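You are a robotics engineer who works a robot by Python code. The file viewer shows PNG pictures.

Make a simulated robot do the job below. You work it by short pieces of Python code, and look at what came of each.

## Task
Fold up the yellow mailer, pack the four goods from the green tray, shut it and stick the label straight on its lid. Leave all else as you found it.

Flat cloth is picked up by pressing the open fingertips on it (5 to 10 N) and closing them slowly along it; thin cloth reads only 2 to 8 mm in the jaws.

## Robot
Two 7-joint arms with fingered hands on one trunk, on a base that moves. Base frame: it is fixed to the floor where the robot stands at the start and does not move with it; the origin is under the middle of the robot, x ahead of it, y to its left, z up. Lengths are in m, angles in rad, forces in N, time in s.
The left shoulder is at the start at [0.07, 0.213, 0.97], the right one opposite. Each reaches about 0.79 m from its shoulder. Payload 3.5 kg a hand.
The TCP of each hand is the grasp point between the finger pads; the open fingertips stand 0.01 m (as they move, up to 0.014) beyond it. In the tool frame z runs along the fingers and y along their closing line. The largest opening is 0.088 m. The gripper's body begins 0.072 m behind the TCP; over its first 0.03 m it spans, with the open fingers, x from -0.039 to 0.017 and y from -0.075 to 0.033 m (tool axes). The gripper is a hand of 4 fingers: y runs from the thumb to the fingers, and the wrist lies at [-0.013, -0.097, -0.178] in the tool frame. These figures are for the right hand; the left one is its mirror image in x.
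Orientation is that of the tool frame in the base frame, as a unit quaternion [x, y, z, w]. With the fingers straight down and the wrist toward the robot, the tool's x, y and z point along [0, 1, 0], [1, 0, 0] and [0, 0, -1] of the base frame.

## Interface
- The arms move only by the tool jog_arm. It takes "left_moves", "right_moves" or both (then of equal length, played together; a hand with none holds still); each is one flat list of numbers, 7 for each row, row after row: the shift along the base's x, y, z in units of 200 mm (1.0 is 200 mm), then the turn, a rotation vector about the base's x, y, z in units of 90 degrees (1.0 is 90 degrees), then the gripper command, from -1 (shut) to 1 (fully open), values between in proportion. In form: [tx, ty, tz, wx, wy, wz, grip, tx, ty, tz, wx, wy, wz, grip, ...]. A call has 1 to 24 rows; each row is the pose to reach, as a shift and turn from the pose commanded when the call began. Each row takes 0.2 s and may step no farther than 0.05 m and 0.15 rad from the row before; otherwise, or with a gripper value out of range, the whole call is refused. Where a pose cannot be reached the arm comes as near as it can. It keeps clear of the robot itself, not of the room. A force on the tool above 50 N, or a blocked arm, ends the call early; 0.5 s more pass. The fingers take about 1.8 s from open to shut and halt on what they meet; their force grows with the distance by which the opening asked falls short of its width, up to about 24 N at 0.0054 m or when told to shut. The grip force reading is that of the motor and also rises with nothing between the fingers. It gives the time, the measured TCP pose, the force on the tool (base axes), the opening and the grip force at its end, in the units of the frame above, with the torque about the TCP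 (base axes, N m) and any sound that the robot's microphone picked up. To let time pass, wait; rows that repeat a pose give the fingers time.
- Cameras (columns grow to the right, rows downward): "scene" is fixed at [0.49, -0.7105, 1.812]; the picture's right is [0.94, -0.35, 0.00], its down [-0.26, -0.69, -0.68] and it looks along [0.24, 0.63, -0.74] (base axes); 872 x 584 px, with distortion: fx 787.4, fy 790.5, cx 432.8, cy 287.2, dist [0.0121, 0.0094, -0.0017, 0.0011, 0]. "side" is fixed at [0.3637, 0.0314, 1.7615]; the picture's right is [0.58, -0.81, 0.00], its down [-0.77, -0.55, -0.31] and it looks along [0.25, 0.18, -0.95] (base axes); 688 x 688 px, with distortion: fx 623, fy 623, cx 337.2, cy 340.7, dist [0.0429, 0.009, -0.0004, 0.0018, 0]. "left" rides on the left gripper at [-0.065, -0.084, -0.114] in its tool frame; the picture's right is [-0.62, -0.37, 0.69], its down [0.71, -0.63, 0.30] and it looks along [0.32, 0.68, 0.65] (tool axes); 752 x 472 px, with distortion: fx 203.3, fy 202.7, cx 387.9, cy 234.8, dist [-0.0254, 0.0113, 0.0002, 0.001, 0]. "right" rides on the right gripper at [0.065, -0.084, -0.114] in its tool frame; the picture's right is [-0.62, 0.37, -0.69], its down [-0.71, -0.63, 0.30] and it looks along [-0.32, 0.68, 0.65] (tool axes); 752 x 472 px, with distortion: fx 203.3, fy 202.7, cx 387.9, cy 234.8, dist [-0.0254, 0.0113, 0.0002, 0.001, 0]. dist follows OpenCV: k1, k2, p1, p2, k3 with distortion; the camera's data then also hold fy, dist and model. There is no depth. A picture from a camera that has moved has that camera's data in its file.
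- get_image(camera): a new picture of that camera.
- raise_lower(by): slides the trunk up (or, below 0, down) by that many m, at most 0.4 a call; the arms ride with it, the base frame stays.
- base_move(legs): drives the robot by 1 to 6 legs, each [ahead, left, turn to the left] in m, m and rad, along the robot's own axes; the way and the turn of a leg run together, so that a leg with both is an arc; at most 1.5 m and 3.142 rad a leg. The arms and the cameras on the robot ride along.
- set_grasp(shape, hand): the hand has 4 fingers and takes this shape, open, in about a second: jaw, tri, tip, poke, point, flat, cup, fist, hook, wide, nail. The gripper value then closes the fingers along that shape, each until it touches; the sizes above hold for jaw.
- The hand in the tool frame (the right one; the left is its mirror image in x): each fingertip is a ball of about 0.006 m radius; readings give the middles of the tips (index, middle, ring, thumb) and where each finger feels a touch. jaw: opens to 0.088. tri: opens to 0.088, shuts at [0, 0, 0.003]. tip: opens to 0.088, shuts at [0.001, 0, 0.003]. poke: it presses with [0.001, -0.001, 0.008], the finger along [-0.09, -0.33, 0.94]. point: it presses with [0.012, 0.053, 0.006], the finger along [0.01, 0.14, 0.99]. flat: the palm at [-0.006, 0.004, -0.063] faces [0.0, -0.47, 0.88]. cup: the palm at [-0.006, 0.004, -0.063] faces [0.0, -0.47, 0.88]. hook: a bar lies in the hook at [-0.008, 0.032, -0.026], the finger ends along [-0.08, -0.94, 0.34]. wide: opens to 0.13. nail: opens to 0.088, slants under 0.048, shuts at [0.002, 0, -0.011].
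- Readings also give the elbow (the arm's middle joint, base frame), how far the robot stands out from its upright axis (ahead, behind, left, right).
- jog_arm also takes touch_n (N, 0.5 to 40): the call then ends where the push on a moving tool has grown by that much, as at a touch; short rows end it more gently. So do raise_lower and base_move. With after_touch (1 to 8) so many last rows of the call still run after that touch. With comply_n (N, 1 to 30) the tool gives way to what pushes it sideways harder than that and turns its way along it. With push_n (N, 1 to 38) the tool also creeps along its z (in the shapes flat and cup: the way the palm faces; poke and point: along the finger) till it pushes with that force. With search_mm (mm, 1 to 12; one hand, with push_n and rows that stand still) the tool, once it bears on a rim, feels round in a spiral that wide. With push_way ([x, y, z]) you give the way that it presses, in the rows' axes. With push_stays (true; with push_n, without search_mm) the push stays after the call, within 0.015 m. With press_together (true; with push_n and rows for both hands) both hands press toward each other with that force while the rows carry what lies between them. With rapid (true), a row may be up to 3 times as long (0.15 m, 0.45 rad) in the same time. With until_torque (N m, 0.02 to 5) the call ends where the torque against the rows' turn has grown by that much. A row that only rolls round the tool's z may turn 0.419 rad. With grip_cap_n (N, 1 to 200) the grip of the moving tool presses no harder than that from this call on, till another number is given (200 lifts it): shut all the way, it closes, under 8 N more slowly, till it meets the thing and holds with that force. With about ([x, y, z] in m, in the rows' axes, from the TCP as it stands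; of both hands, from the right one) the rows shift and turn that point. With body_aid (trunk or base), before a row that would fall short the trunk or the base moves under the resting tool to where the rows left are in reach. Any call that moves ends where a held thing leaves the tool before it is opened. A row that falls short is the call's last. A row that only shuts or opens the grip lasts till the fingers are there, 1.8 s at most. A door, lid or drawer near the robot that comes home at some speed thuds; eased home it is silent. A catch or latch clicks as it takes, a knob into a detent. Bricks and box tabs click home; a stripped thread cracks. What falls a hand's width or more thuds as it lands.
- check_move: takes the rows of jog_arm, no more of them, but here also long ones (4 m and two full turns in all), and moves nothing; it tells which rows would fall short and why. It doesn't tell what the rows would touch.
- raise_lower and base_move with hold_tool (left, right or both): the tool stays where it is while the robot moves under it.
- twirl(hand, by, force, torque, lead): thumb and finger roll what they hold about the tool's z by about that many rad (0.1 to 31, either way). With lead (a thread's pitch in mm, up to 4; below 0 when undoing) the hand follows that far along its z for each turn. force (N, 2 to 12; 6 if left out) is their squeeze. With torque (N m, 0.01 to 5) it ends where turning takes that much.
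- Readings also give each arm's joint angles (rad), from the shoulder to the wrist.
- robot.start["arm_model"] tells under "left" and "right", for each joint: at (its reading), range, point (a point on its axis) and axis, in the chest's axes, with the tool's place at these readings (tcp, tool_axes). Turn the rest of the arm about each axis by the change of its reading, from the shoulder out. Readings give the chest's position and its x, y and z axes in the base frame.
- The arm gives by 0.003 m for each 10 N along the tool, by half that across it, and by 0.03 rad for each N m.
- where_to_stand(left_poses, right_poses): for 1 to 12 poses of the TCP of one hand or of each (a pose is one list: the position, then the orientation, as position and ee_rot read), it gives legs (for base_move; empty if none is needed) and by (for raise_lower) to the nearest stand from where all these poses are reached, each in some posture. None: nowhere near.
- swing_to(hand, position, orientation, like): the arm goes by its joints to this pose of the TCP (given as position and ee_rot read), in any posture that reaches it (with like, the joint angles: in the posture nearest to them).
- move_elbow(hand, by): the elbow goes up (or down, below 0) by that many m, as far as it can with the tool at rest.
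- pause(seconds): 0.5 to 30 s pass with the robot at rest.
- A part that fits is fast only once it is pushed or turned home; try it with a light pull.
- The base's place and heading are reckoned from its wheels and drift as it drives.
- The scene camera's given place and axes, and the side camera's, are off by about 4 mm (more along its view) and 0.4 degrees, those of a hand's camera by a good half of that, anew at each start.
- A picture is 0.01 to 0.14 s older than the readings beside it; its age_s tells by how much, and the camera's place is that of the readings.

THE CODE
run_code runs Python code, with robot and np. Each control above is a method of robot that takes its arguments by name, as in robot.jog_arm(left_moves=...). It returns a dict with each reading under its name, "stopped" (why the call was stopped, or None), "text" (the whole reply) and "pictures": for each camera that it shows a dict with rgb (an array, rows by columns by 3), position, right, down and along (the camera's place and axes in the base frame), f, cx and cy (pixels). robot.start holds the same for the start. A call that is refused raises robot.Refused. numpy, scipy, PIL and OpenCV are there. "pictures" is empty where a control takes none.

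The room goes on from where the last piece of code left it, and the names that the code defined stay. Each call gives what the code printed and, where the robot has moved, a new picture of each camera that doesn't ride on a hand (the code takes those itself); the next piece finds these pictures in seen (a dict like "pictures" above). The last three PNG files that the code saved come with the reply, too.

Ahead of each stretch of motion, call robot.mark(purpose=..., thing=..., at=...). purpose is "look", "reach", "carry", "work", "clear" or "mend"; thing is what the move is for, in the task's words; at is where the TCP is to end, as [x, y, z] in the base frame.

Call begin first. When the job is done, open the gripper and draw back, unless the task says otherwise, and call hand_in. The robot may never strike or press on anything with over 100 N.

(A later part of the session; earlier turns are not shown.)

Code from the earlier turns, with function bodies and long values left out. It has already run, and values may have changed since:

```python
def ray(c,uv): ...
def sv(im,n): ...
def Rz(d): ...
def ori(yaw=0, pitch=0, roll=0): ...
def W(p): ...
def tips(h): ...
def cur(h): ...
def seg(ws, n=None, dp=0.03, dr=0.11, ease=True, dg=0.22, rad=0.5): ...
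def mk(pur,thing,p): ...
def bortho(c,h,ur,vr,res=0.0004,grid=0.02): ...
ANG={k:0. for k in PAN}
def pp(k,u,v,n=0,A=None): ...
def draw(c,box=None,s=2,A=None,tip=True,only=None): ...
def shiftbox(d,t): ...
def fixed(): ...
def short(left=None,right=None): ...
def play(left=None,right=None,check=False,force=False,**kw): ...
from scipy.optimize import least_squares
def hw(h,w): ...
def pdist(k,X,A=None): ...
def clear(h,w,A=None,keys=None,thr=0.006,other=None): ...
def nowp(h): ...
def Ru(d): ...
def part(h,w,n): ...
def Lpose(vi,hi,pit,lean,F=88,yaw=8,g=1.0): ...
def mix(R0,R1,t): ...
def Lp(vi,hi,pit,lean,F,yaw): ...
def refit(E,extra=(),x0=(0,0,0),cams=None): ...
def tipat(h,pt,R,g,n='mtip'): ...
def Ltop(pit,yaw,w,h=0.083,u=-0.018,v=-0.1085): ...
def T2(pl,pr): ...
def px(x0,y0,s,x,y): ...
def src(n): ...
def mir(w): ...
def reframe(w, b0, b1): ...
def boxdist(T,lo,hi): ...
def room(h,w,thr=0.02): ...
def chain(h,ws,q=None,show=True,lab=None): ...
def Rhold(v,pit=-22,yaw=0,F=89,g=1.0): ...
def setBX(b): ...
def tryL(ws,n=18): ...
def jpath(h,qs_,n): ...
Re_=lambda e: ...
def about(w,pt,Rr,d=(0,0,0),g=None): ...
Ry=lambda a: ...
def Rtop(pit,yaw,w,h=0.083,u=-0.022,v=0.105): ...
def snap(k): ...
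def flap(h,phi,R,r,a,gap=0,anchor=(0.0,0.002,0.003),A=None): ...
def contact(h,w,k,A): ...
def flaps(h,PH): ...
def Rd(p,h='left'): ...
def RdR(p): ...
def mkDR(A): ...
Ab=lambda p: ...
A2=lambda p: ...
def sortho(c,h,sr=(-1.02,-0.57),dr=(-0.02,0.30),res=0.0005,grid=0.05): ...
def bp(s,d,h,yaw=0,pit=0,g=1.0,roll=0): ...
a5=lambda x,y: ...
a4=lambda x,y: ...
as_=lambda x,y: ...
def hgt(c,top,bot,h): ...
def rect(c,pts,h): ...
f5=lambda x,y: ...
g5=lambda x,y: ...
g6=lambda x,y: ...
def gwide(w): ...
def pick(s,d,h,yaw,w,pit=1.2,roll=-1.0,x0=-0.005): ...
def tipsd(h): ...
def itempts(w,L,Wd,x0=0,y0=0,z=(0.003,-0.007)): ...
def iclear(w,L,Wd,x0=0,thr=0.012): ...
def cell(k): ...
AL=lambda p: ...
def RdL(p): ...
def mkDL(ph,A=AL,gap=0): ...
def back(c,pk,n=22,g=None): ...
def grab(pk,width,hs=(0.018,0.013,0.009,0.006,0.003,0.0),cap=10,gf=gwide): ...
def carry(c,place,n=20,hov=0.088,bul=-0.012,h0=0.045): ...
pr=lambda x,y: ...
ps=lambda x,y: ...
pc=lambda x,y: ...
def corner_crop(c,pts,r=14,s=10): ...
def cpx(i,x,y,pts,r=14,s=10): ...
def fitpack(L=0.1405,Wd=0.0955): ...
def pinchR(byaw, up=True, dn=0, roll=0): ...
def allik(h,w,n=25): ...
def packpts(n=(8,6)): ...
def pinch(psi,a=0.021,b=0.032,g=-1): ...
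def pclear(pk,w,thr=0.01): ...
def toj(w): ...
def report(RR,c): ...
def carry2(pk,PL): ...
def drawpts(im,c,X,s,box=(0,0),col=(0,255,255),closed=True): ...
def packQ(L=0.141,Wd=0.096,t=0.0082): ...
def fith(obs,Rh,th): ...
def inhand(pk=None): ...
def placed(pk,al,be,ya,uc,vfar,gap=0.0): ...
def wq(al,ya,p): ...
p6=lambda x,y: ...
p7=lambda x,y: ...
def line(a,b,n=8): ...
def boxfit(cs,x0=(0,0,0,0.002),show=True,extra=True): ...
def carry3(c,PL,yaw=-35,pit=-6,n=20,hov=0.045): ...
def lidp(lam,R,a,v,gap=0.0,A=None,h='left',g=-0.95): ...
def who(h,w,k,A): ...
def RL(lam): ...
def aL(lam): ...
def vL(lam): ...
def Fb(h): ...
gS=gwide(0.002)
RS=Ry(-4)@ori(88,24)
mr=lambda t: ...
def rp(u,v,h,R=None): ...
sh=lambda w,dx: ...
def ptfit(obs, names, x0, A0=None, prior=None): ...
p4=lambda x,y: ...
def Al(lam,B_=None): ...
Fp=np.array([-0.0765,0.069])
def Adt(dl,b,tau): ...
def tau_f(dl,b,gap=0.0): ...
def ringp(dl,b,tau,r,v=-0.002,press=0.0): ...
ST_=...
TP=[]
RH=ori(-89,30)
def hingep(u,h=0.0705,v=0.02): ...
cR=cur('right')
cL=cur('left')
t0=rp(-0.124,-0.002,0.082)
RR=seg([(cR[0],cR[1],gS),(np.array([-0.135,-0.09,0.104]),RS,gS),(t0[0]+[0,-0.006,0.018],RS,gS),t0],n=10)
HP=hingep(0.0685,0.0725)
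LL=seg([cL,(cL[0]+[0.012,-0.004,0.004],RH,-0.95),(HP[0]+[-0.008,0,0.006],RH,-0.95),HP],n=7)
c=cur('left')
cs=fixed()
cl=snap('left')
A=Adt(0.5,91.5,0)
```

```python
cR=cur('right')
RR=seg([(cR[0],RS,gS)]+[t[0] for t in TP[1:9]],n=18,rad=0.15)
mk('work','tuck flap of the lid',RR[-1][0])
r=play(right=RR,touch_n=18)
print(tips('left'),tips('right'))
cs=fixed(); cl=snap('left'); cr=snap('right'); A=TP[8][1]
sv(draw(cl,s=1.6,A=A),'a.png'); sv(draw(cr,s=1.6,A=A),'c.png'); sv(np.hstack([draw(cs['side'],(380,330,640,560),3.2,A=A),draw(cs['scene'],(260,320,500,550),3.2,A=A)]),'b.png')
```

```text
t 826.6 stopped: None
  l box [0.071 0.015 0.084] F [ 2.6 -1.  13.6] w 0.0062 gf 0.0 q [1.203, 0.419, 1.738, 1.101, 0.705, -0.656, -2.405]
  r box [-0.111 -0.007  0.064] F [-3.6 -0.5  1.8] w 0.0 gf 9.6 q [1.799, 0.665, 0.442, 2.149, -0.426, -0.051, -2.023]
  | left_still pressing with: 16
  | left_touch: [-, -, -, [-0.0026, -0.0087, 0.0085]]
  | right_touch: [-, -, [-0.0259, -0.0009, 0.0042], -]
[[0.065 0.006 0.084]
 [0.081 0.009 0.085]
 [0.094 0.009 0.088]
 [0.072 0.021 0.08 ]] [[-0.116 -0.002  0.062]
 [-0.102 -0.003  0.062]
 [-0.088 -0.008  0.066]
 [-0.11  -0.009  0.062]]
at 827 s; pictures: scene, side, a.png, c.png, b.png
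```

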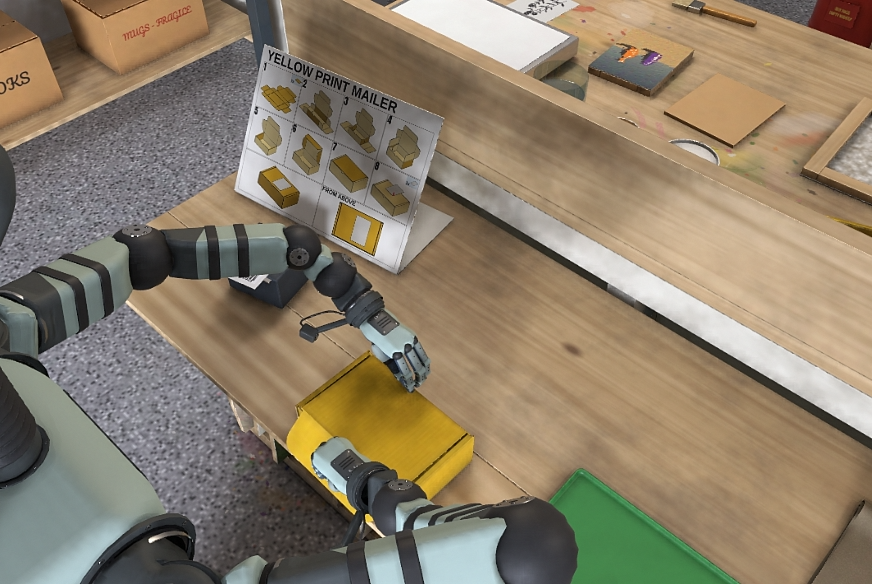

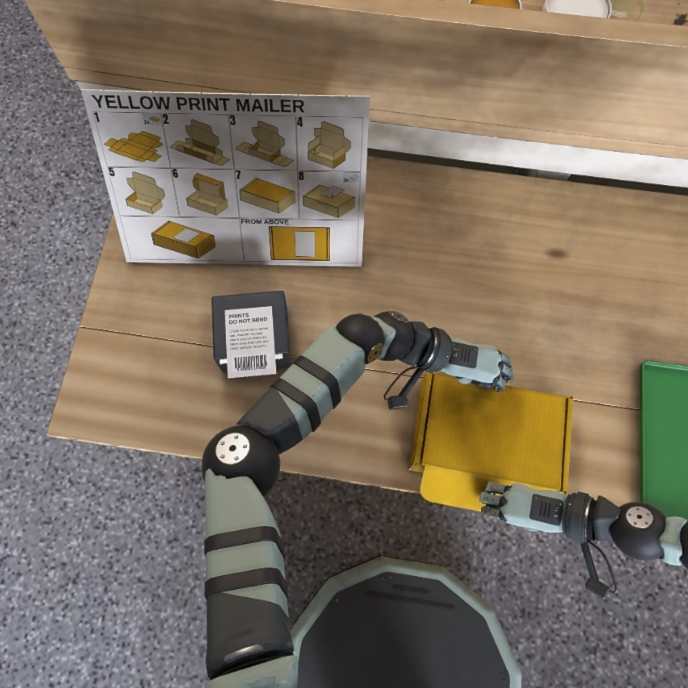

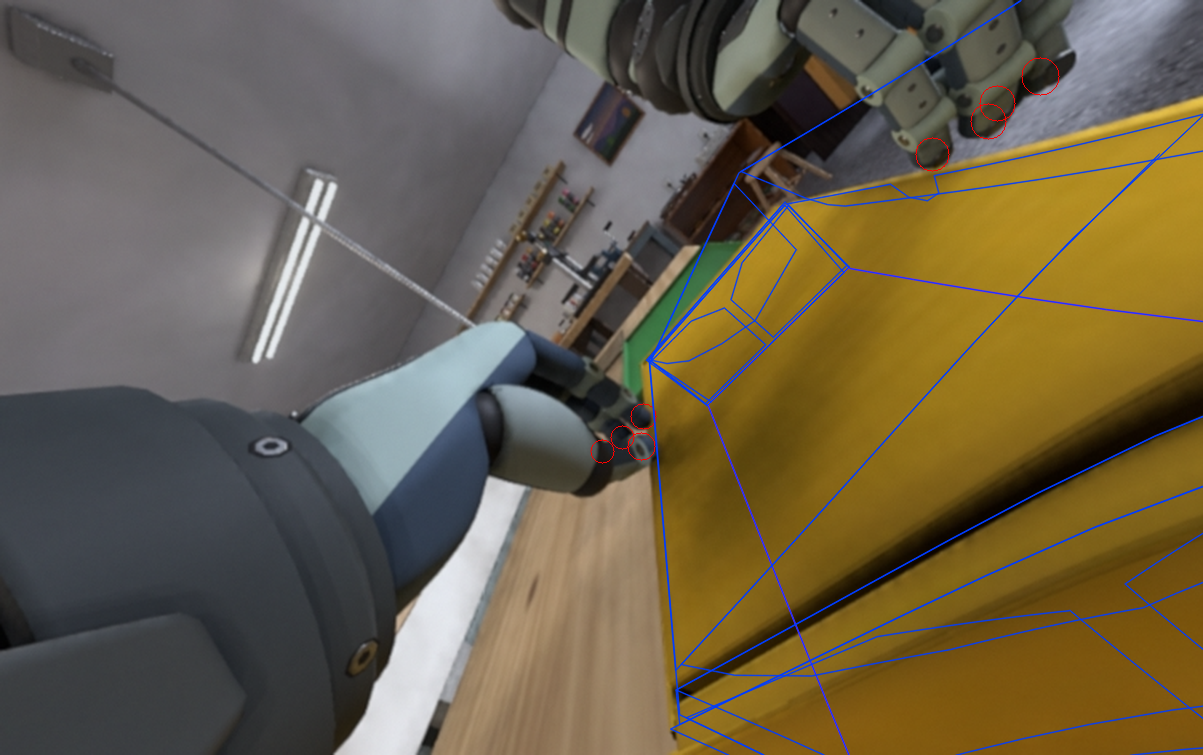

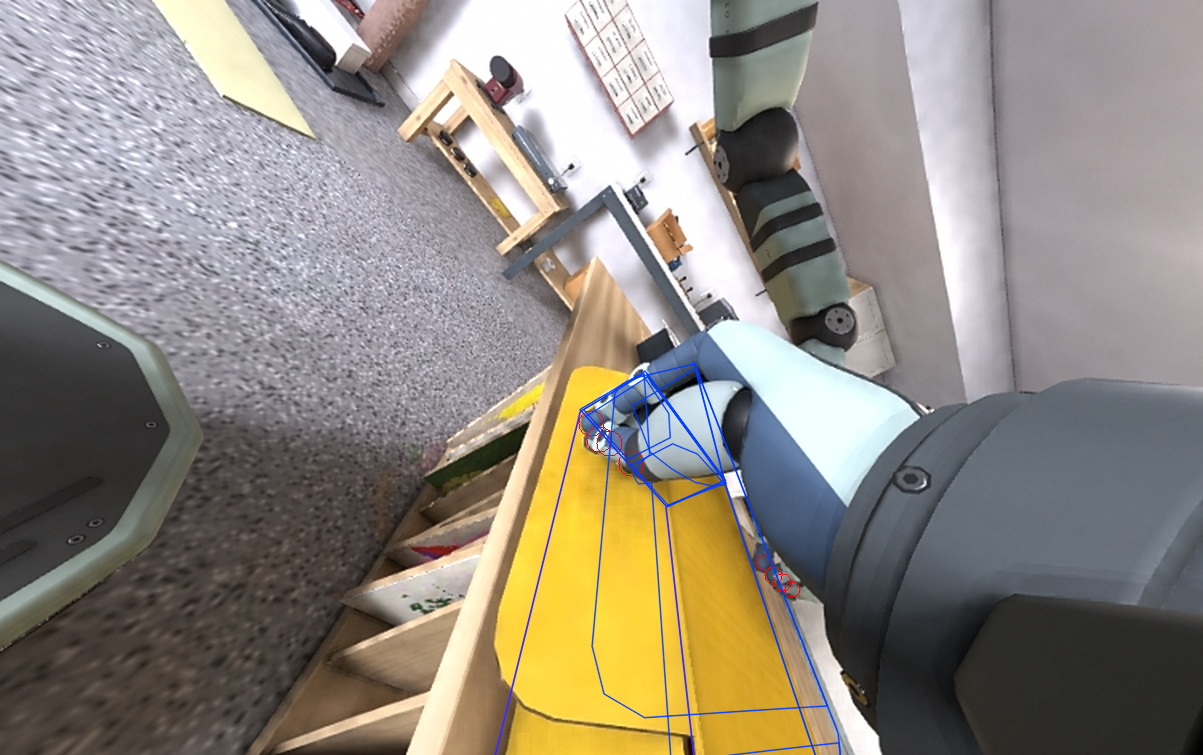

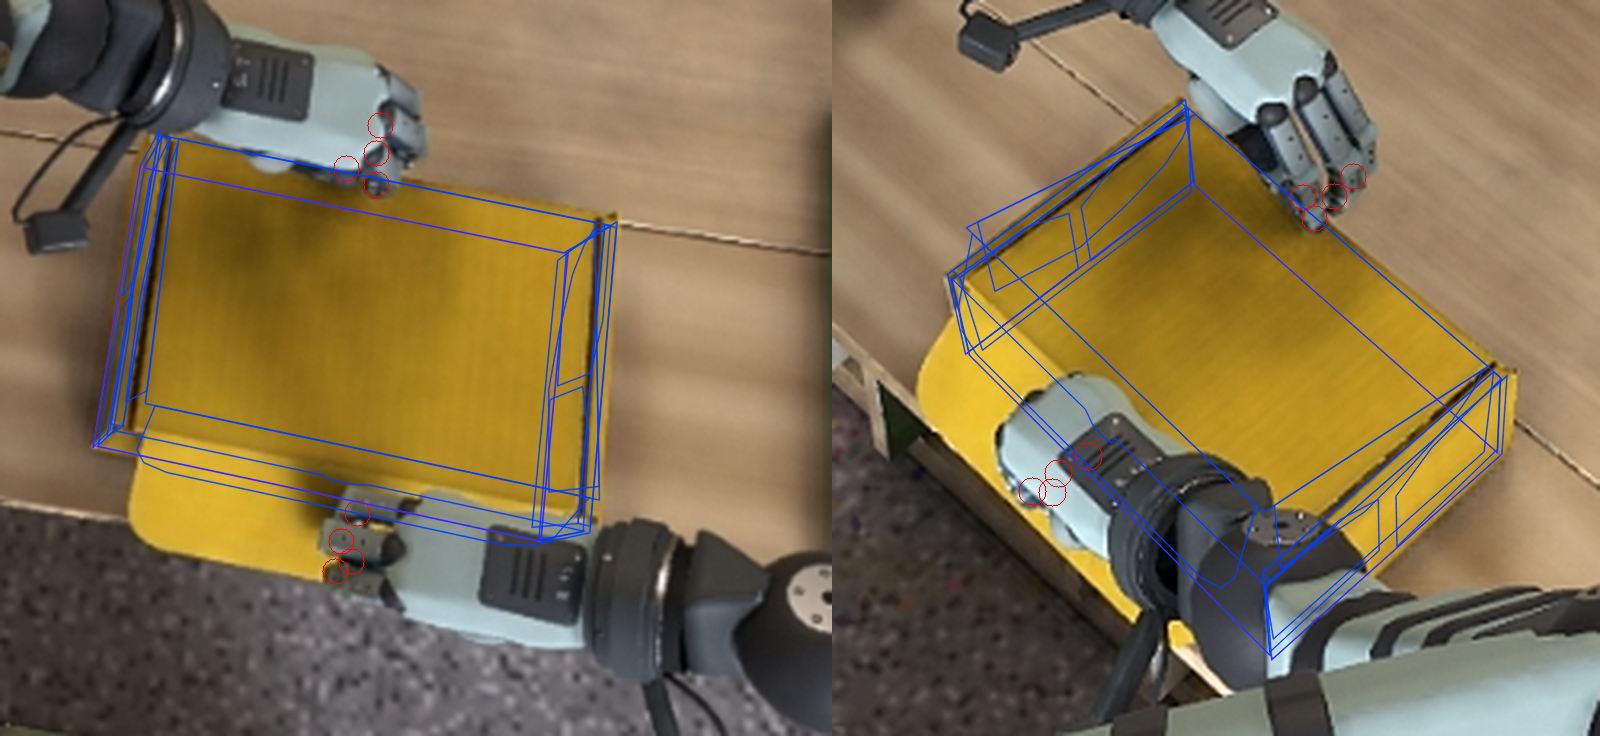

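```python
def view(h=0.0705,cams=('side','scene'),ur=(-0.14,0.11),res=0.0003):
    return np.hstack([bortho(cs[k],h,ur,(-0.13,0.13),res=res,grid=0.01) for k in cams])
sv(view(),'a.png'); sv(draw(cr,(260,180,600,472),3,A=Adt(2,90,46)),'b.png')
```

```text
at 827 s; pictures: a.png, b.png
```

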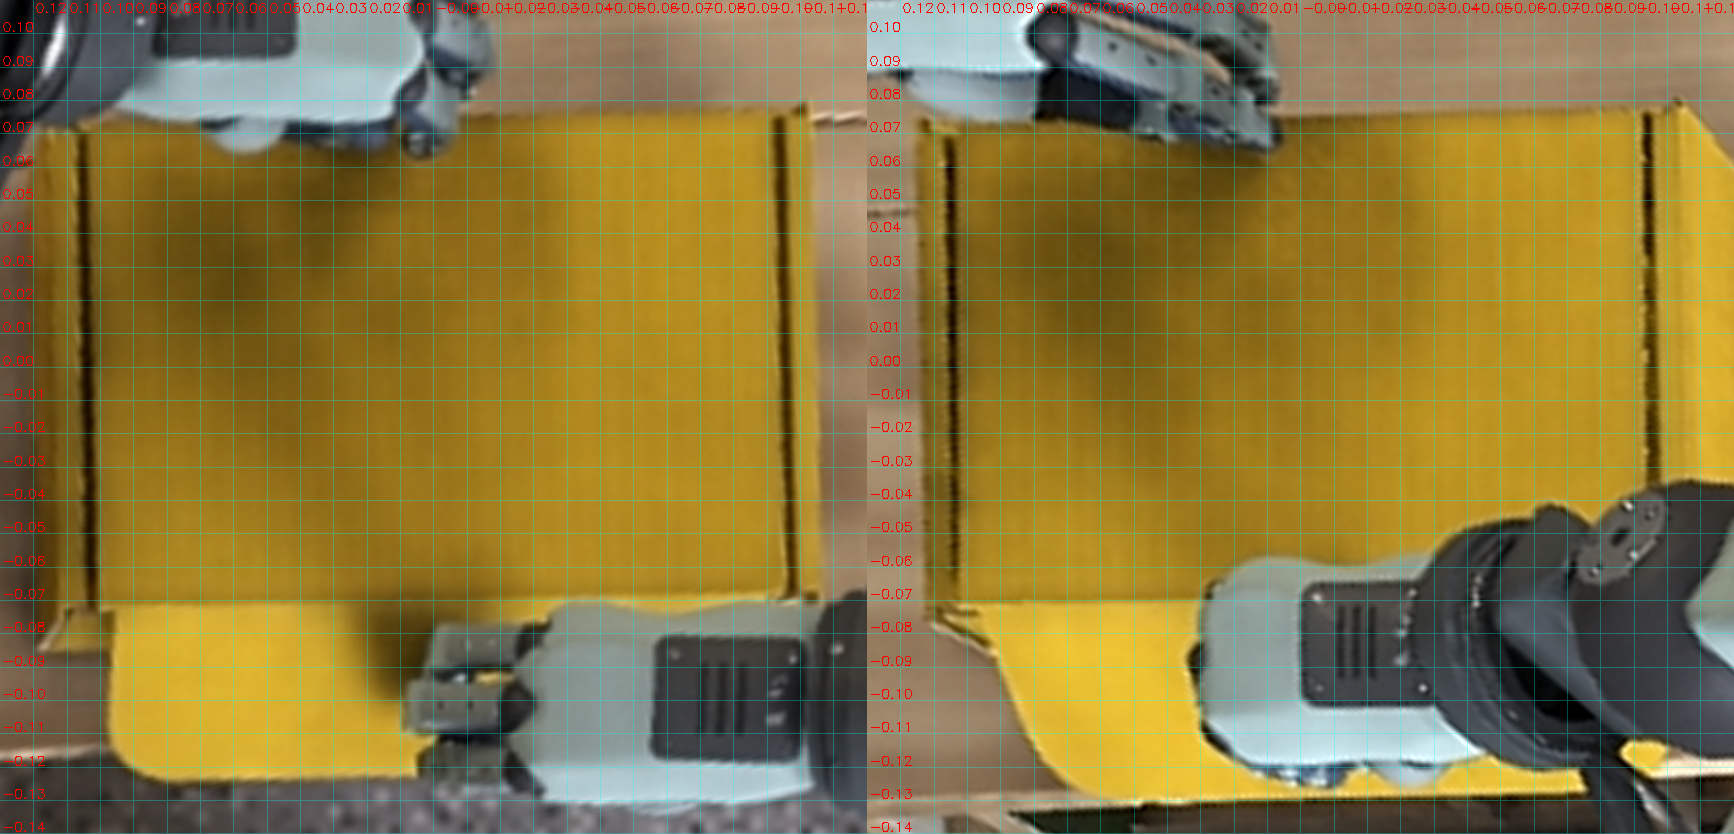

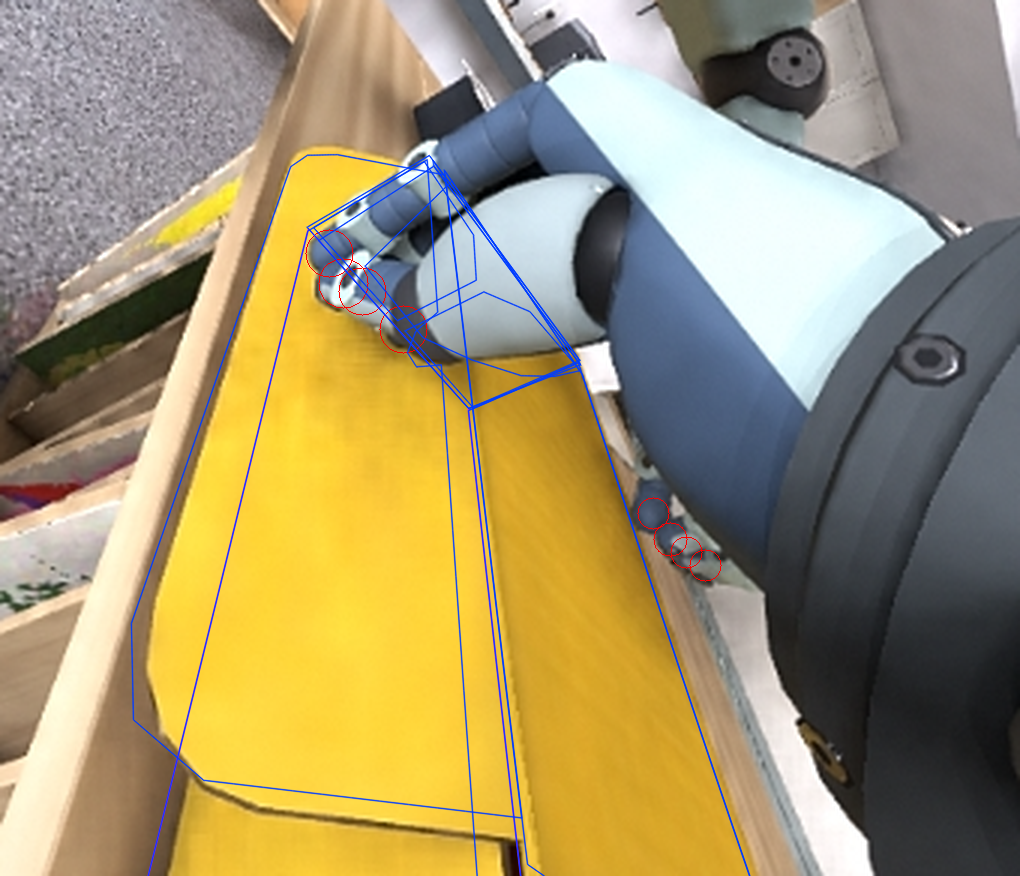

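```python
shiftbox((0.003,-0.001),1.1); ANG.update(B=91,lid=87,tuck=45)
from scipy.optimize import brentq
RP=ori(88,24); RT=Ry(10)@ori(-89,30)
def tipu(dl,b,tau): return pp('tuck',0.35,0,0,Adt(dl,b,tau))
def dl_of(tau,b,ht): return brentq(lambda d:tipu(d,b,tau)[2]-ht,0,60)
def stopp(dl,b,a=0.05,v=-0.004,gap=0.0): return lidp(0,RT,a,v,gap=gap,A=Adt(dl,b,0))
def pushp(A,hc,v=-0.002):
    w=rp(-0.16,v,hc,RP)
    for it in range(60):
        X,r_,N=hw('right',toj(w)); d=(pdist('tuck',X,A)-r_).min()
        if d<1e-4: break
        w=(w[0]+[d*0.9,0,0],w[1],w[2])
    return w
for tau,b in((33,91),(33,82.5),(50,82.5),(65,82.5),(80,82.5),(90,82.5),(97,82.5)):
    dl=dl_of(tau,b,0.086); A=Adt(dl,b,tau); wl=stopp(dl,b); wr=pushp(A,0.0775)
    print(tau,b,round(dl,1),'tip',tipu(dl,b,tau).round(4),'ring',part('right',toj(wr),'rtip').round(4),[(n,float(d)) for n,d in who('right',toj(wr),'tuck',A)][:2],'L',wl[0].round(4),[(n,float(d)) for n,d in who('left',wl,'lid',A)],clear('left',wl,A,keys=['dL','tuck'],thr=0.02,other=toj(wr)),clear('right',toj(wr),A,keys=['F','lid'],thr=0.008))
print(short(right=[rp(-0.142,-0.002,0.097,RP),rp(-0.142,-0.002,0.0775,RP)]))
```

```text
box now {'O': array([ 0.651, -0.074,  0.738]), 'th': np.float64(25.13614791994076)}
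33 91 14.7 tip [-0.127  0.     0.086] ring [-0.135 -0.002  0.077] [('rdip', 0.0), ('rtip', 4.4)] L [ 0.028 -0.003  0.095] [('ttip', -0.0), ('tip', 5.3), ('itip', 6.8)] [] []
33 82.5 14.9 tip [-0.117  0.     0.086] ring [-0.125 -0.002  0.077] [('rdip', 0.1), ('rtip', 4.4)] L [ 0.038 -0.003  0.095] [('ttip', -0.0), ('tip', 5.3), ('itip', 6.8)] [] []
50 82.5 19.9 tip [-0.107  0.     0.086] ring [-0.115 -0.002  0.077] [('rdip', 0.1), ('rtip', 4.4)] L [ 0.04  -0.003  0.099] [('ttip', -0.0), ('tip', 5.2), ('itip', 6.3)] [] []
65 82.5 24.1 tip [-0.097  0.     0.086] ring [-0.105 -0.002  0.077] [('rdip', 0.1), ('rtip', 4.4)] L [ 0.042 -0.003  0.102] [('ttip', -0.0), ('tip', 5.1), ('itip', 5.8)] [] []
80 82.5 27.9 tip [-0.083  0.     0.086] ring [-0.091 -0.002  0.077] [('rdip', 0.1), ('rtip', 4.4)] L [ 0.044 -0.003  0.104] [('ttip', -0.0), ('tip', 4.9), ('itip', 5.4)] [] []
90 82.5 30.1 tip [-0.073  0.     0.086] ring [-0.082 -0.002  0.077] [('rdip', 0.0), ('rmid', 3.9)] L [ 0.045 -0.003  0.106] [('ttip', -0.0), ('tip', 4.9), ('itip', 5.2)] [] ['F:rtip 7']
97 82.5 31.4 tip [-0.066  0.     0.086] ring [-0.074 -0.002  0.077] [('rdip', 0.0), ('rmid', 3.1)] L [ 0.046 -0.003  0.107] [('ttip', -0.0), ('tip', 4.8), ('itip', 5.0)] [] ['F:rtip 5']
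None
at 827 s; pictures: scene, side
```

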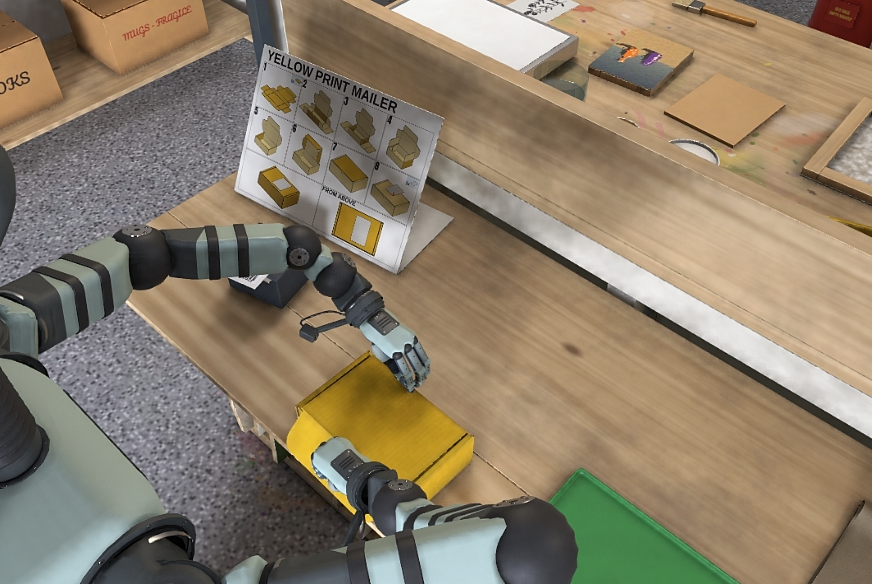

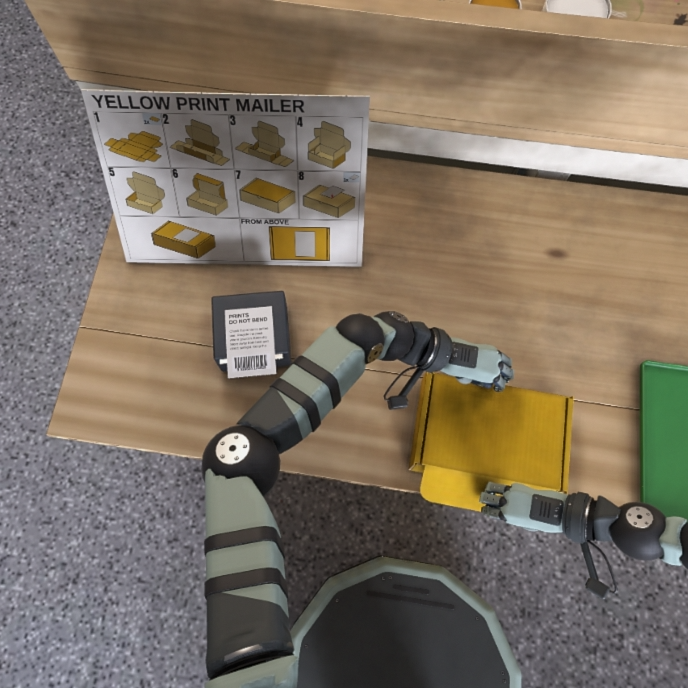

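```python
cL=cur('left'); cR=cur('right'); stL=(cL[0]-[0,0,0.006],cL[1],-0.95)
S1=stopp(14.7,88,gap=0.0012)
LL=seg([stL,(cL[0]+[-0.002,-0.001,0.005],cL[1],-0.95),(S1[0]+[0.012,0,0.002],RT,-0.95),S1],n=7); LL+=[S1]*7
r0=(cR[0],RS,gS)
RR=[r0]*4+seg([r0,rp(-0.106,-0.003,0.082,RP),rp(-0.126,-0.002,0.096,RP),rp(-0.141,-0.002,0.094,RP),rp(-0.142,-0.002,0.0775,RP)],n=10)
mk('mend','tuck flap of the lid',RR[-1][0])
r=play(left=LL,right=RR,start={'left':stL},force=True)
print(S1[0],tips('left'),tips('right'))
cs=fixed(); cl=snap('left'); cr=snap('right'); A=Adt(14.7,88,33)
sv(draw(cl,s=1.6,A=A),'a.png'); sv(draw(cr,(260,150,600,472),3,A=A),'c.png'); sv(np.hstack([draw(cs['side'],(380,330,640,560),3.2,A=A),draw(cs['scene'],(260,320,500,550),3.2,A=A)]),'b.png')
```

```text
t 829.7 stopped: None
  l box [ 0.03  -0.002  0.093] F [-0.1  0.8  2. ] w 0.0018 gf 0.1 q [1.171, 0.443, 1.791, 1.246, 0.764, -0.579, -2.201]
  r box [-0.163 -0.008  0.075] F [ 0.9  0.6 -0.8] w 0.0 gf 9.8 q [1.82, 0.721, 0.408, 2.3, -0.384, 0.005, -2.065]
  | left_touch: [-, -, -, [-0.0031, -0.0102, 0.0099]]
[ 0.032 -0.003  0.096] [[ 0.024 -0.01   0.094]
 [ 0.04  -0.008  0.092]
 [ 0.053 -0.008  0.092]
 [ 0.029  0.004  0.087]] [[-0.168 -0.003  0.073]
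 [-0.154 -0.005  0.072]
 [-0.14  -0.007  0.076]
 [-0.162 -0.01   0.073]]
at 830 s; pictures: scene, side, a.png, c.png, b.png
```

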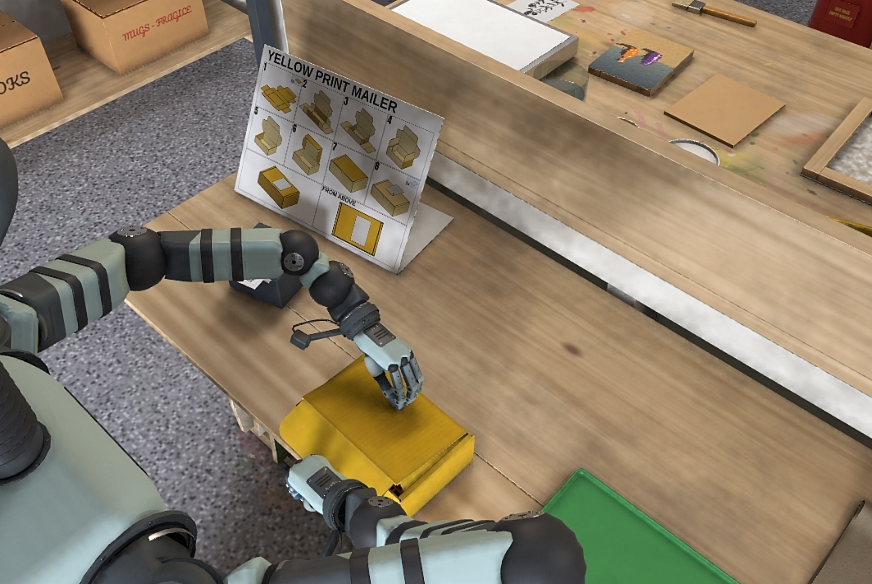

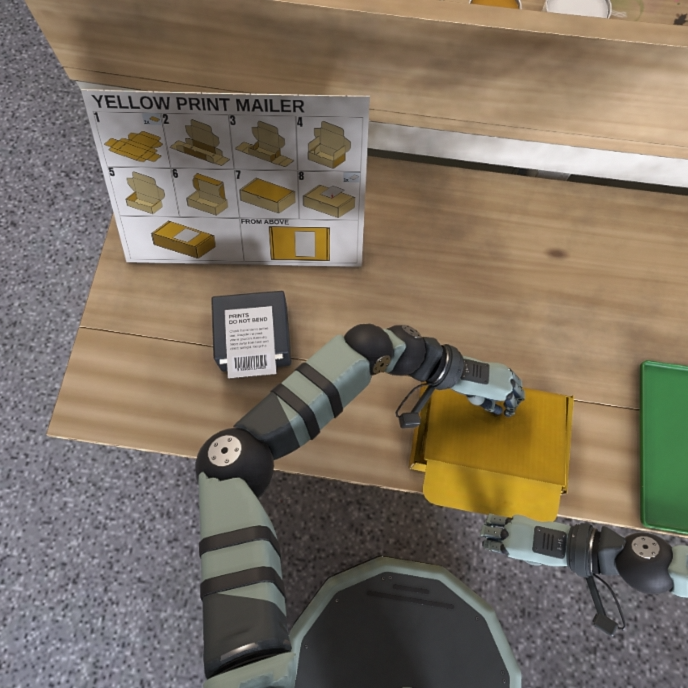

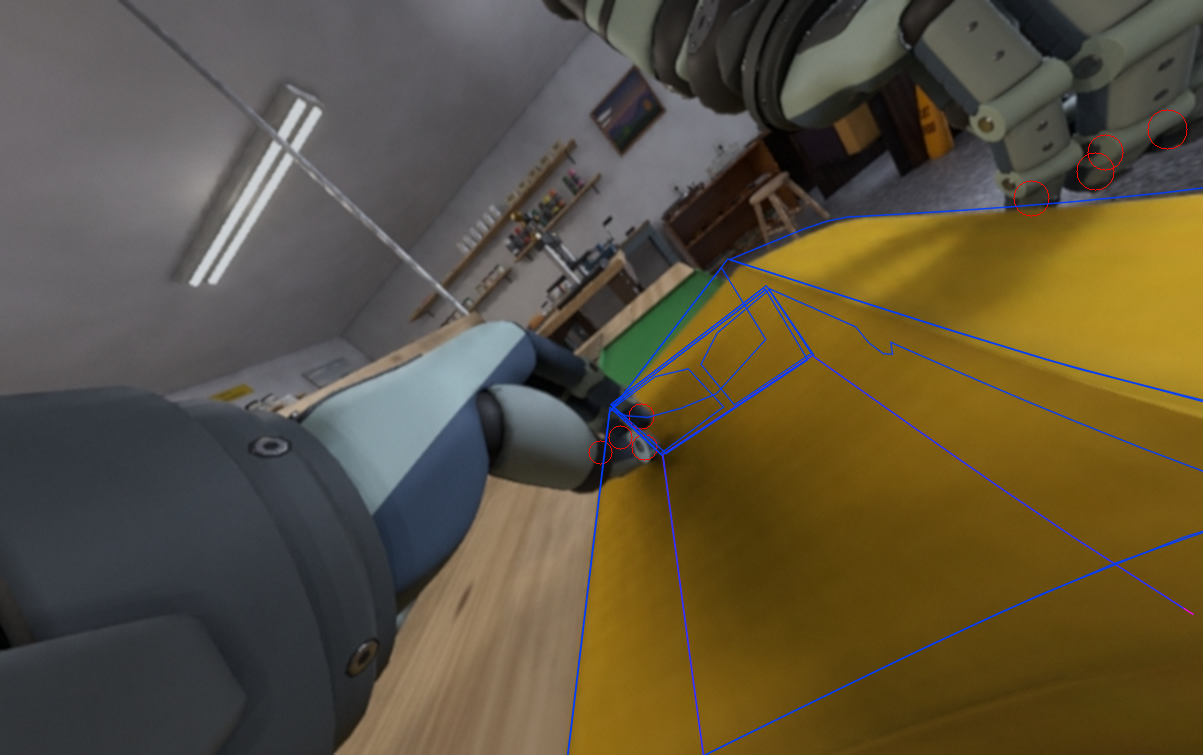

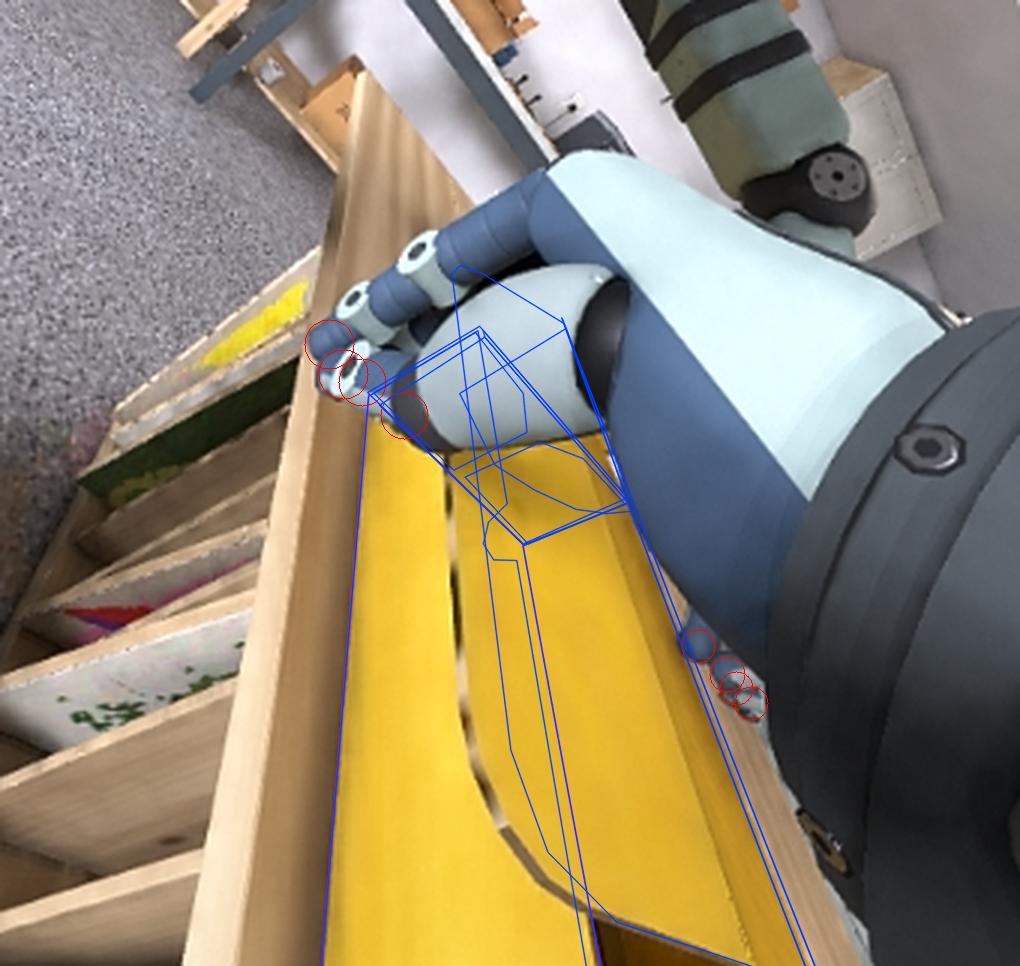

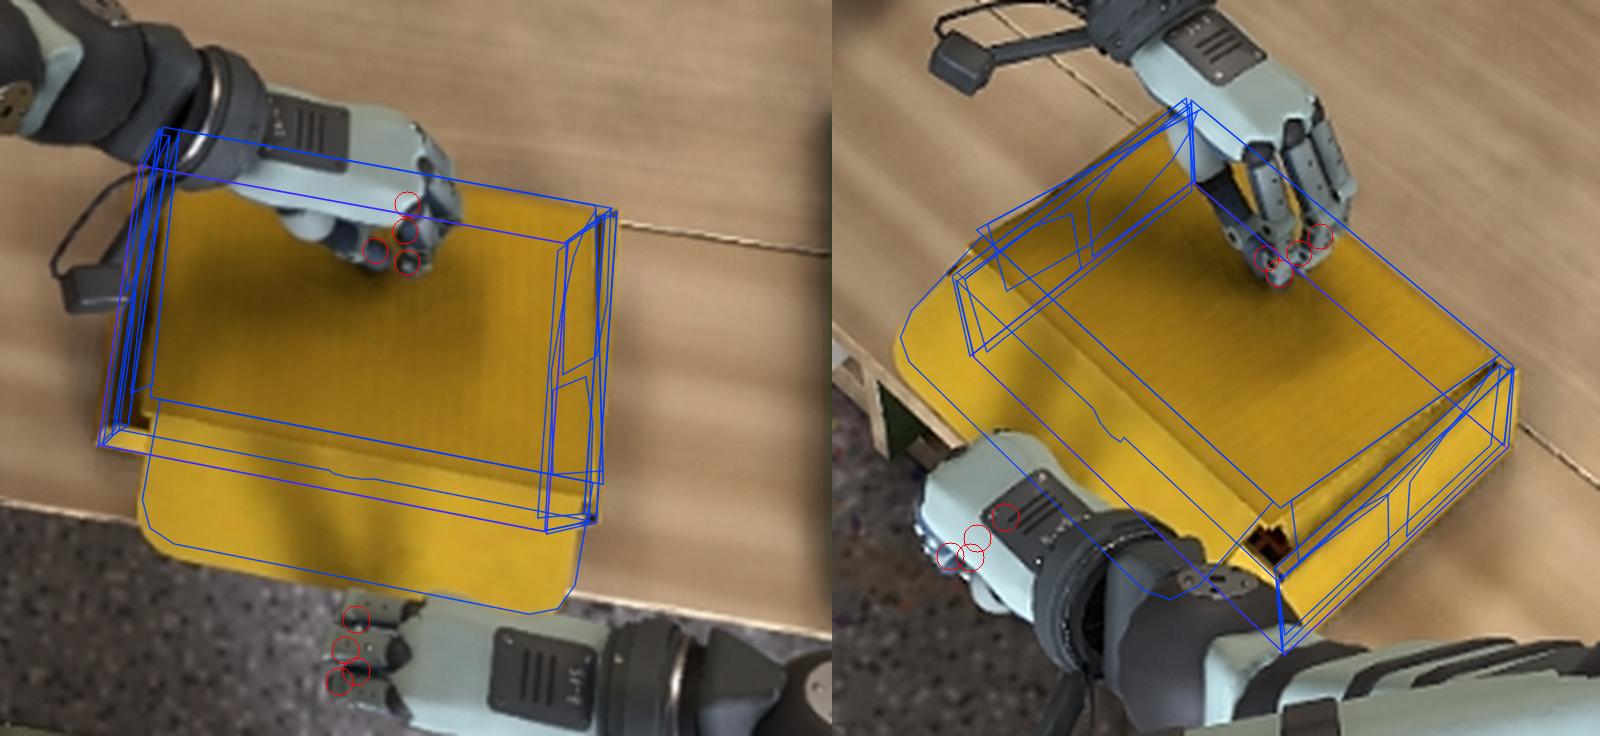

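```python
def linefit(obs,names,x0,A0=None,prior=None):
    # obs: (cam, panel, flat u, n offset, uv): the pixel lies on the line u=const of that panel
    def res(x):
        d=dict(zip(names,x)); A=Adt(d['dl'],d['B'],d['tau']); o=[]
        for c_,k,u,n,uv in obs:
            P=[W(Rz(d.get('yaw',0))@pp(k,u,v,n,A)+[d.get('x',0)/1000,0,0]) for v in(-0.1,0.1)]
            o_,dr=ray(c_,uv); nn=np.cross(P[0]-o_,P[1]-o_); o.append(nn@dr/np.linalg.norm(nn)*c_['f']*(0.5 if c_['f']<300 else 1))
        if prior: o+=[(d[k]-m)/s for k,(m,s) in prior.items()]
        return np.array(o)
    s=least_squares(res,np.array(x0,float)); d=dict(zip(names,s.x)); A=Adt(d['dl'],d['B'],d['tau'])
    print({k:round(float(v),1) for k,v in d.items()},s.fun.round(1),'tip',(pp('tuck',0.35,0,0,A)+[d.get('x',0)/1000,0,0]).round(4)); return d
pr=lambda x,y:px(260,150,3,x,y); ps=lambda x,y:px(380,330,3.2,x,y); pc=lambda x,y:px(260,320,3.2,x-832,y); pl=lambda x,y:px(0,0,1.6,x,y)
obs=[(cr,'tuck',0.35,0,pr(451,520)),(cr,'tuck',0.35,0,pr(461,680)),(cr,'lid',0.2865,-0.001,pr(612,540)),(cr,'lid',0.2865,-0.001,pr(745,945)),
 (cs['side'],'tuck',0.35,0,ps(200,561)),(cs['side'],'tuck',0.35,0,ps(330,588)),(cs['side'],'lid',0.2865,-0.001,ps(160,415)),(cs['side'],'lid',0.2865,-0.001,ps(580,496)),(cs['scene'],'lid',0.2865,-0.001,pc(1268,521)),(cs['scene'],'tuck',0.35,0,pc(940,412)),(cl,'tuck',0.35,-0.001,pl(1150,199)),(cl,'tuck',0.35,-0.001,pl(900,215))]
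d=linefit(obs,['dl','B','tau'],[11,91,27])
```

```text
{'dl': 10.7, 'B': 90.0, 'tau': 25.5} [ 0.6  0.4 -0.  -0.2  0.5  0.2 -1.  -0.9 -0.3  0.6  0.6  0.2] tip [-0.129  0.     0.08 ]
at 830 s; pictures: none, as the robot has not moved
```

```python
cL=cur('left'); cR=cur('right'); offL=cL[0]-stopp(10.7,90,a=0.046)[0]; print(offL.round(4))
offL=offL*[0,1,1]; offL[2]-=0.0003
def both(tau,b,ht=0.086,hc=0.0775,a=0.046):
    dl=dl_of(tau,b,ht); A=Adt(dl,b,tau); wl=stopp(dl,b,a=a); return (wl[0]+offL,wl[1],wl[2]),pushp(A,hc,v=0.001),A
SQ=[both(t,b) for t,b in((25.5,90),(27,88.5),(30,86.5),(34,84.5),(39,83),(46,82.5),(52,82.5),(58,82.5),(63,82.5),(68,82.5),(72,82.5))]
for l,r_,A in SQ: print(l[0].round(4),r_[0].round(4))
LL=[s[0] for s in SQ]; RR=[s[1] for s in SQ]
mk('work','tuck flap of the lid',RR[-1][0])
r=play(left=[LL[0]]+LL+[LL[-1]]*2,right=[(RR[0][0]-[0.002,0,0],RP,gS)]+RR+[RR[-1]]*2,touch_n=14)
print(tips('left'),tips('right'))
cs=fixed(); cl=snap('left'); cr=snap('right'); A=SQ[-1][2]
sv(draw(cl,s=1.6,A=A),'a.png'); sv(draw(cr,(260,150,600,472),3,A=A),'c.png'); sv(np.hstack([draw(cs['side'],(380,330,640,560),3.2,A=A),draw(cs['scene'],(260,320,500,550),3.2,A=A)]),'b.png')
```

```text
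[-0.001  0.001  0.002]
[ 0.032 -0.002  0.094] [-0.16  -0.005  0.075]
[ 0.034 -0.002  0.094] [-0.157 -0.005  0.075]
[ 0.037 -0.002  0.095] [-0.154 -0.005  0.075]
[ 0.039 -0.002  0.095] [-0.15  -0.005  0.075]
[ 0.042 -0.002  0.096] [-0.146 -0.005  0.075]
[ 0.043 -0.002  0.098] [-0.141 -0.005  0.075]
[ 0.044 -0.002  0.099] [-0.137 -0.005  0.075]
[ 0.045 -0.002  0.1  ] [-0.133 -0.005  0.075]
[ 0.045 -0.002  0.101] [-0.129 -0.005  0.075]
[ 0.046 -0.002  0.102] [-0.125 -0.005  0.075]
[ 0.047 -0.002  0.102] [-0.122 -0.005  0.075]
t 833.3 stopped: None
  l box [ 0.048 -0.001  0.103] F [-0.9 -0.5  0.7] w 0.0017 gf 0.1 q [1.215, 0.403, 1.791, 1.148, 0.796, -0.639, -2.218]
  r box [-0.123 -0.006  0.075] F [0.1 0.3 0.8] w 0.0 gf 10.4 q [1.848, 0.682, 0.449, 2.18, -0.37, -0.084, -1.953]
  | left_mean force: [-0.27, 0.1, 0.3]
  | right_mean force: [-1.6, -0.45, 0.4]
  | right_touch: [-, -, [-0.0287, 0.0112, -0.0058], -]
[[ 0.042 -0.009  0.104]
 [ 0.057 -0.007  0.102]
 [ 0.071 -0.007  0.102]
 [ 0.046  0.004  0.096]] [[-0.127 -0.001  0.073]
 [-0.113 -0.002  0.072]
 [-0.1   -0.005  0.075]
 [-0.122 -0.008  0.073]]
at 833 s; pictures: scene, side, a.png, c.png, b.png
```

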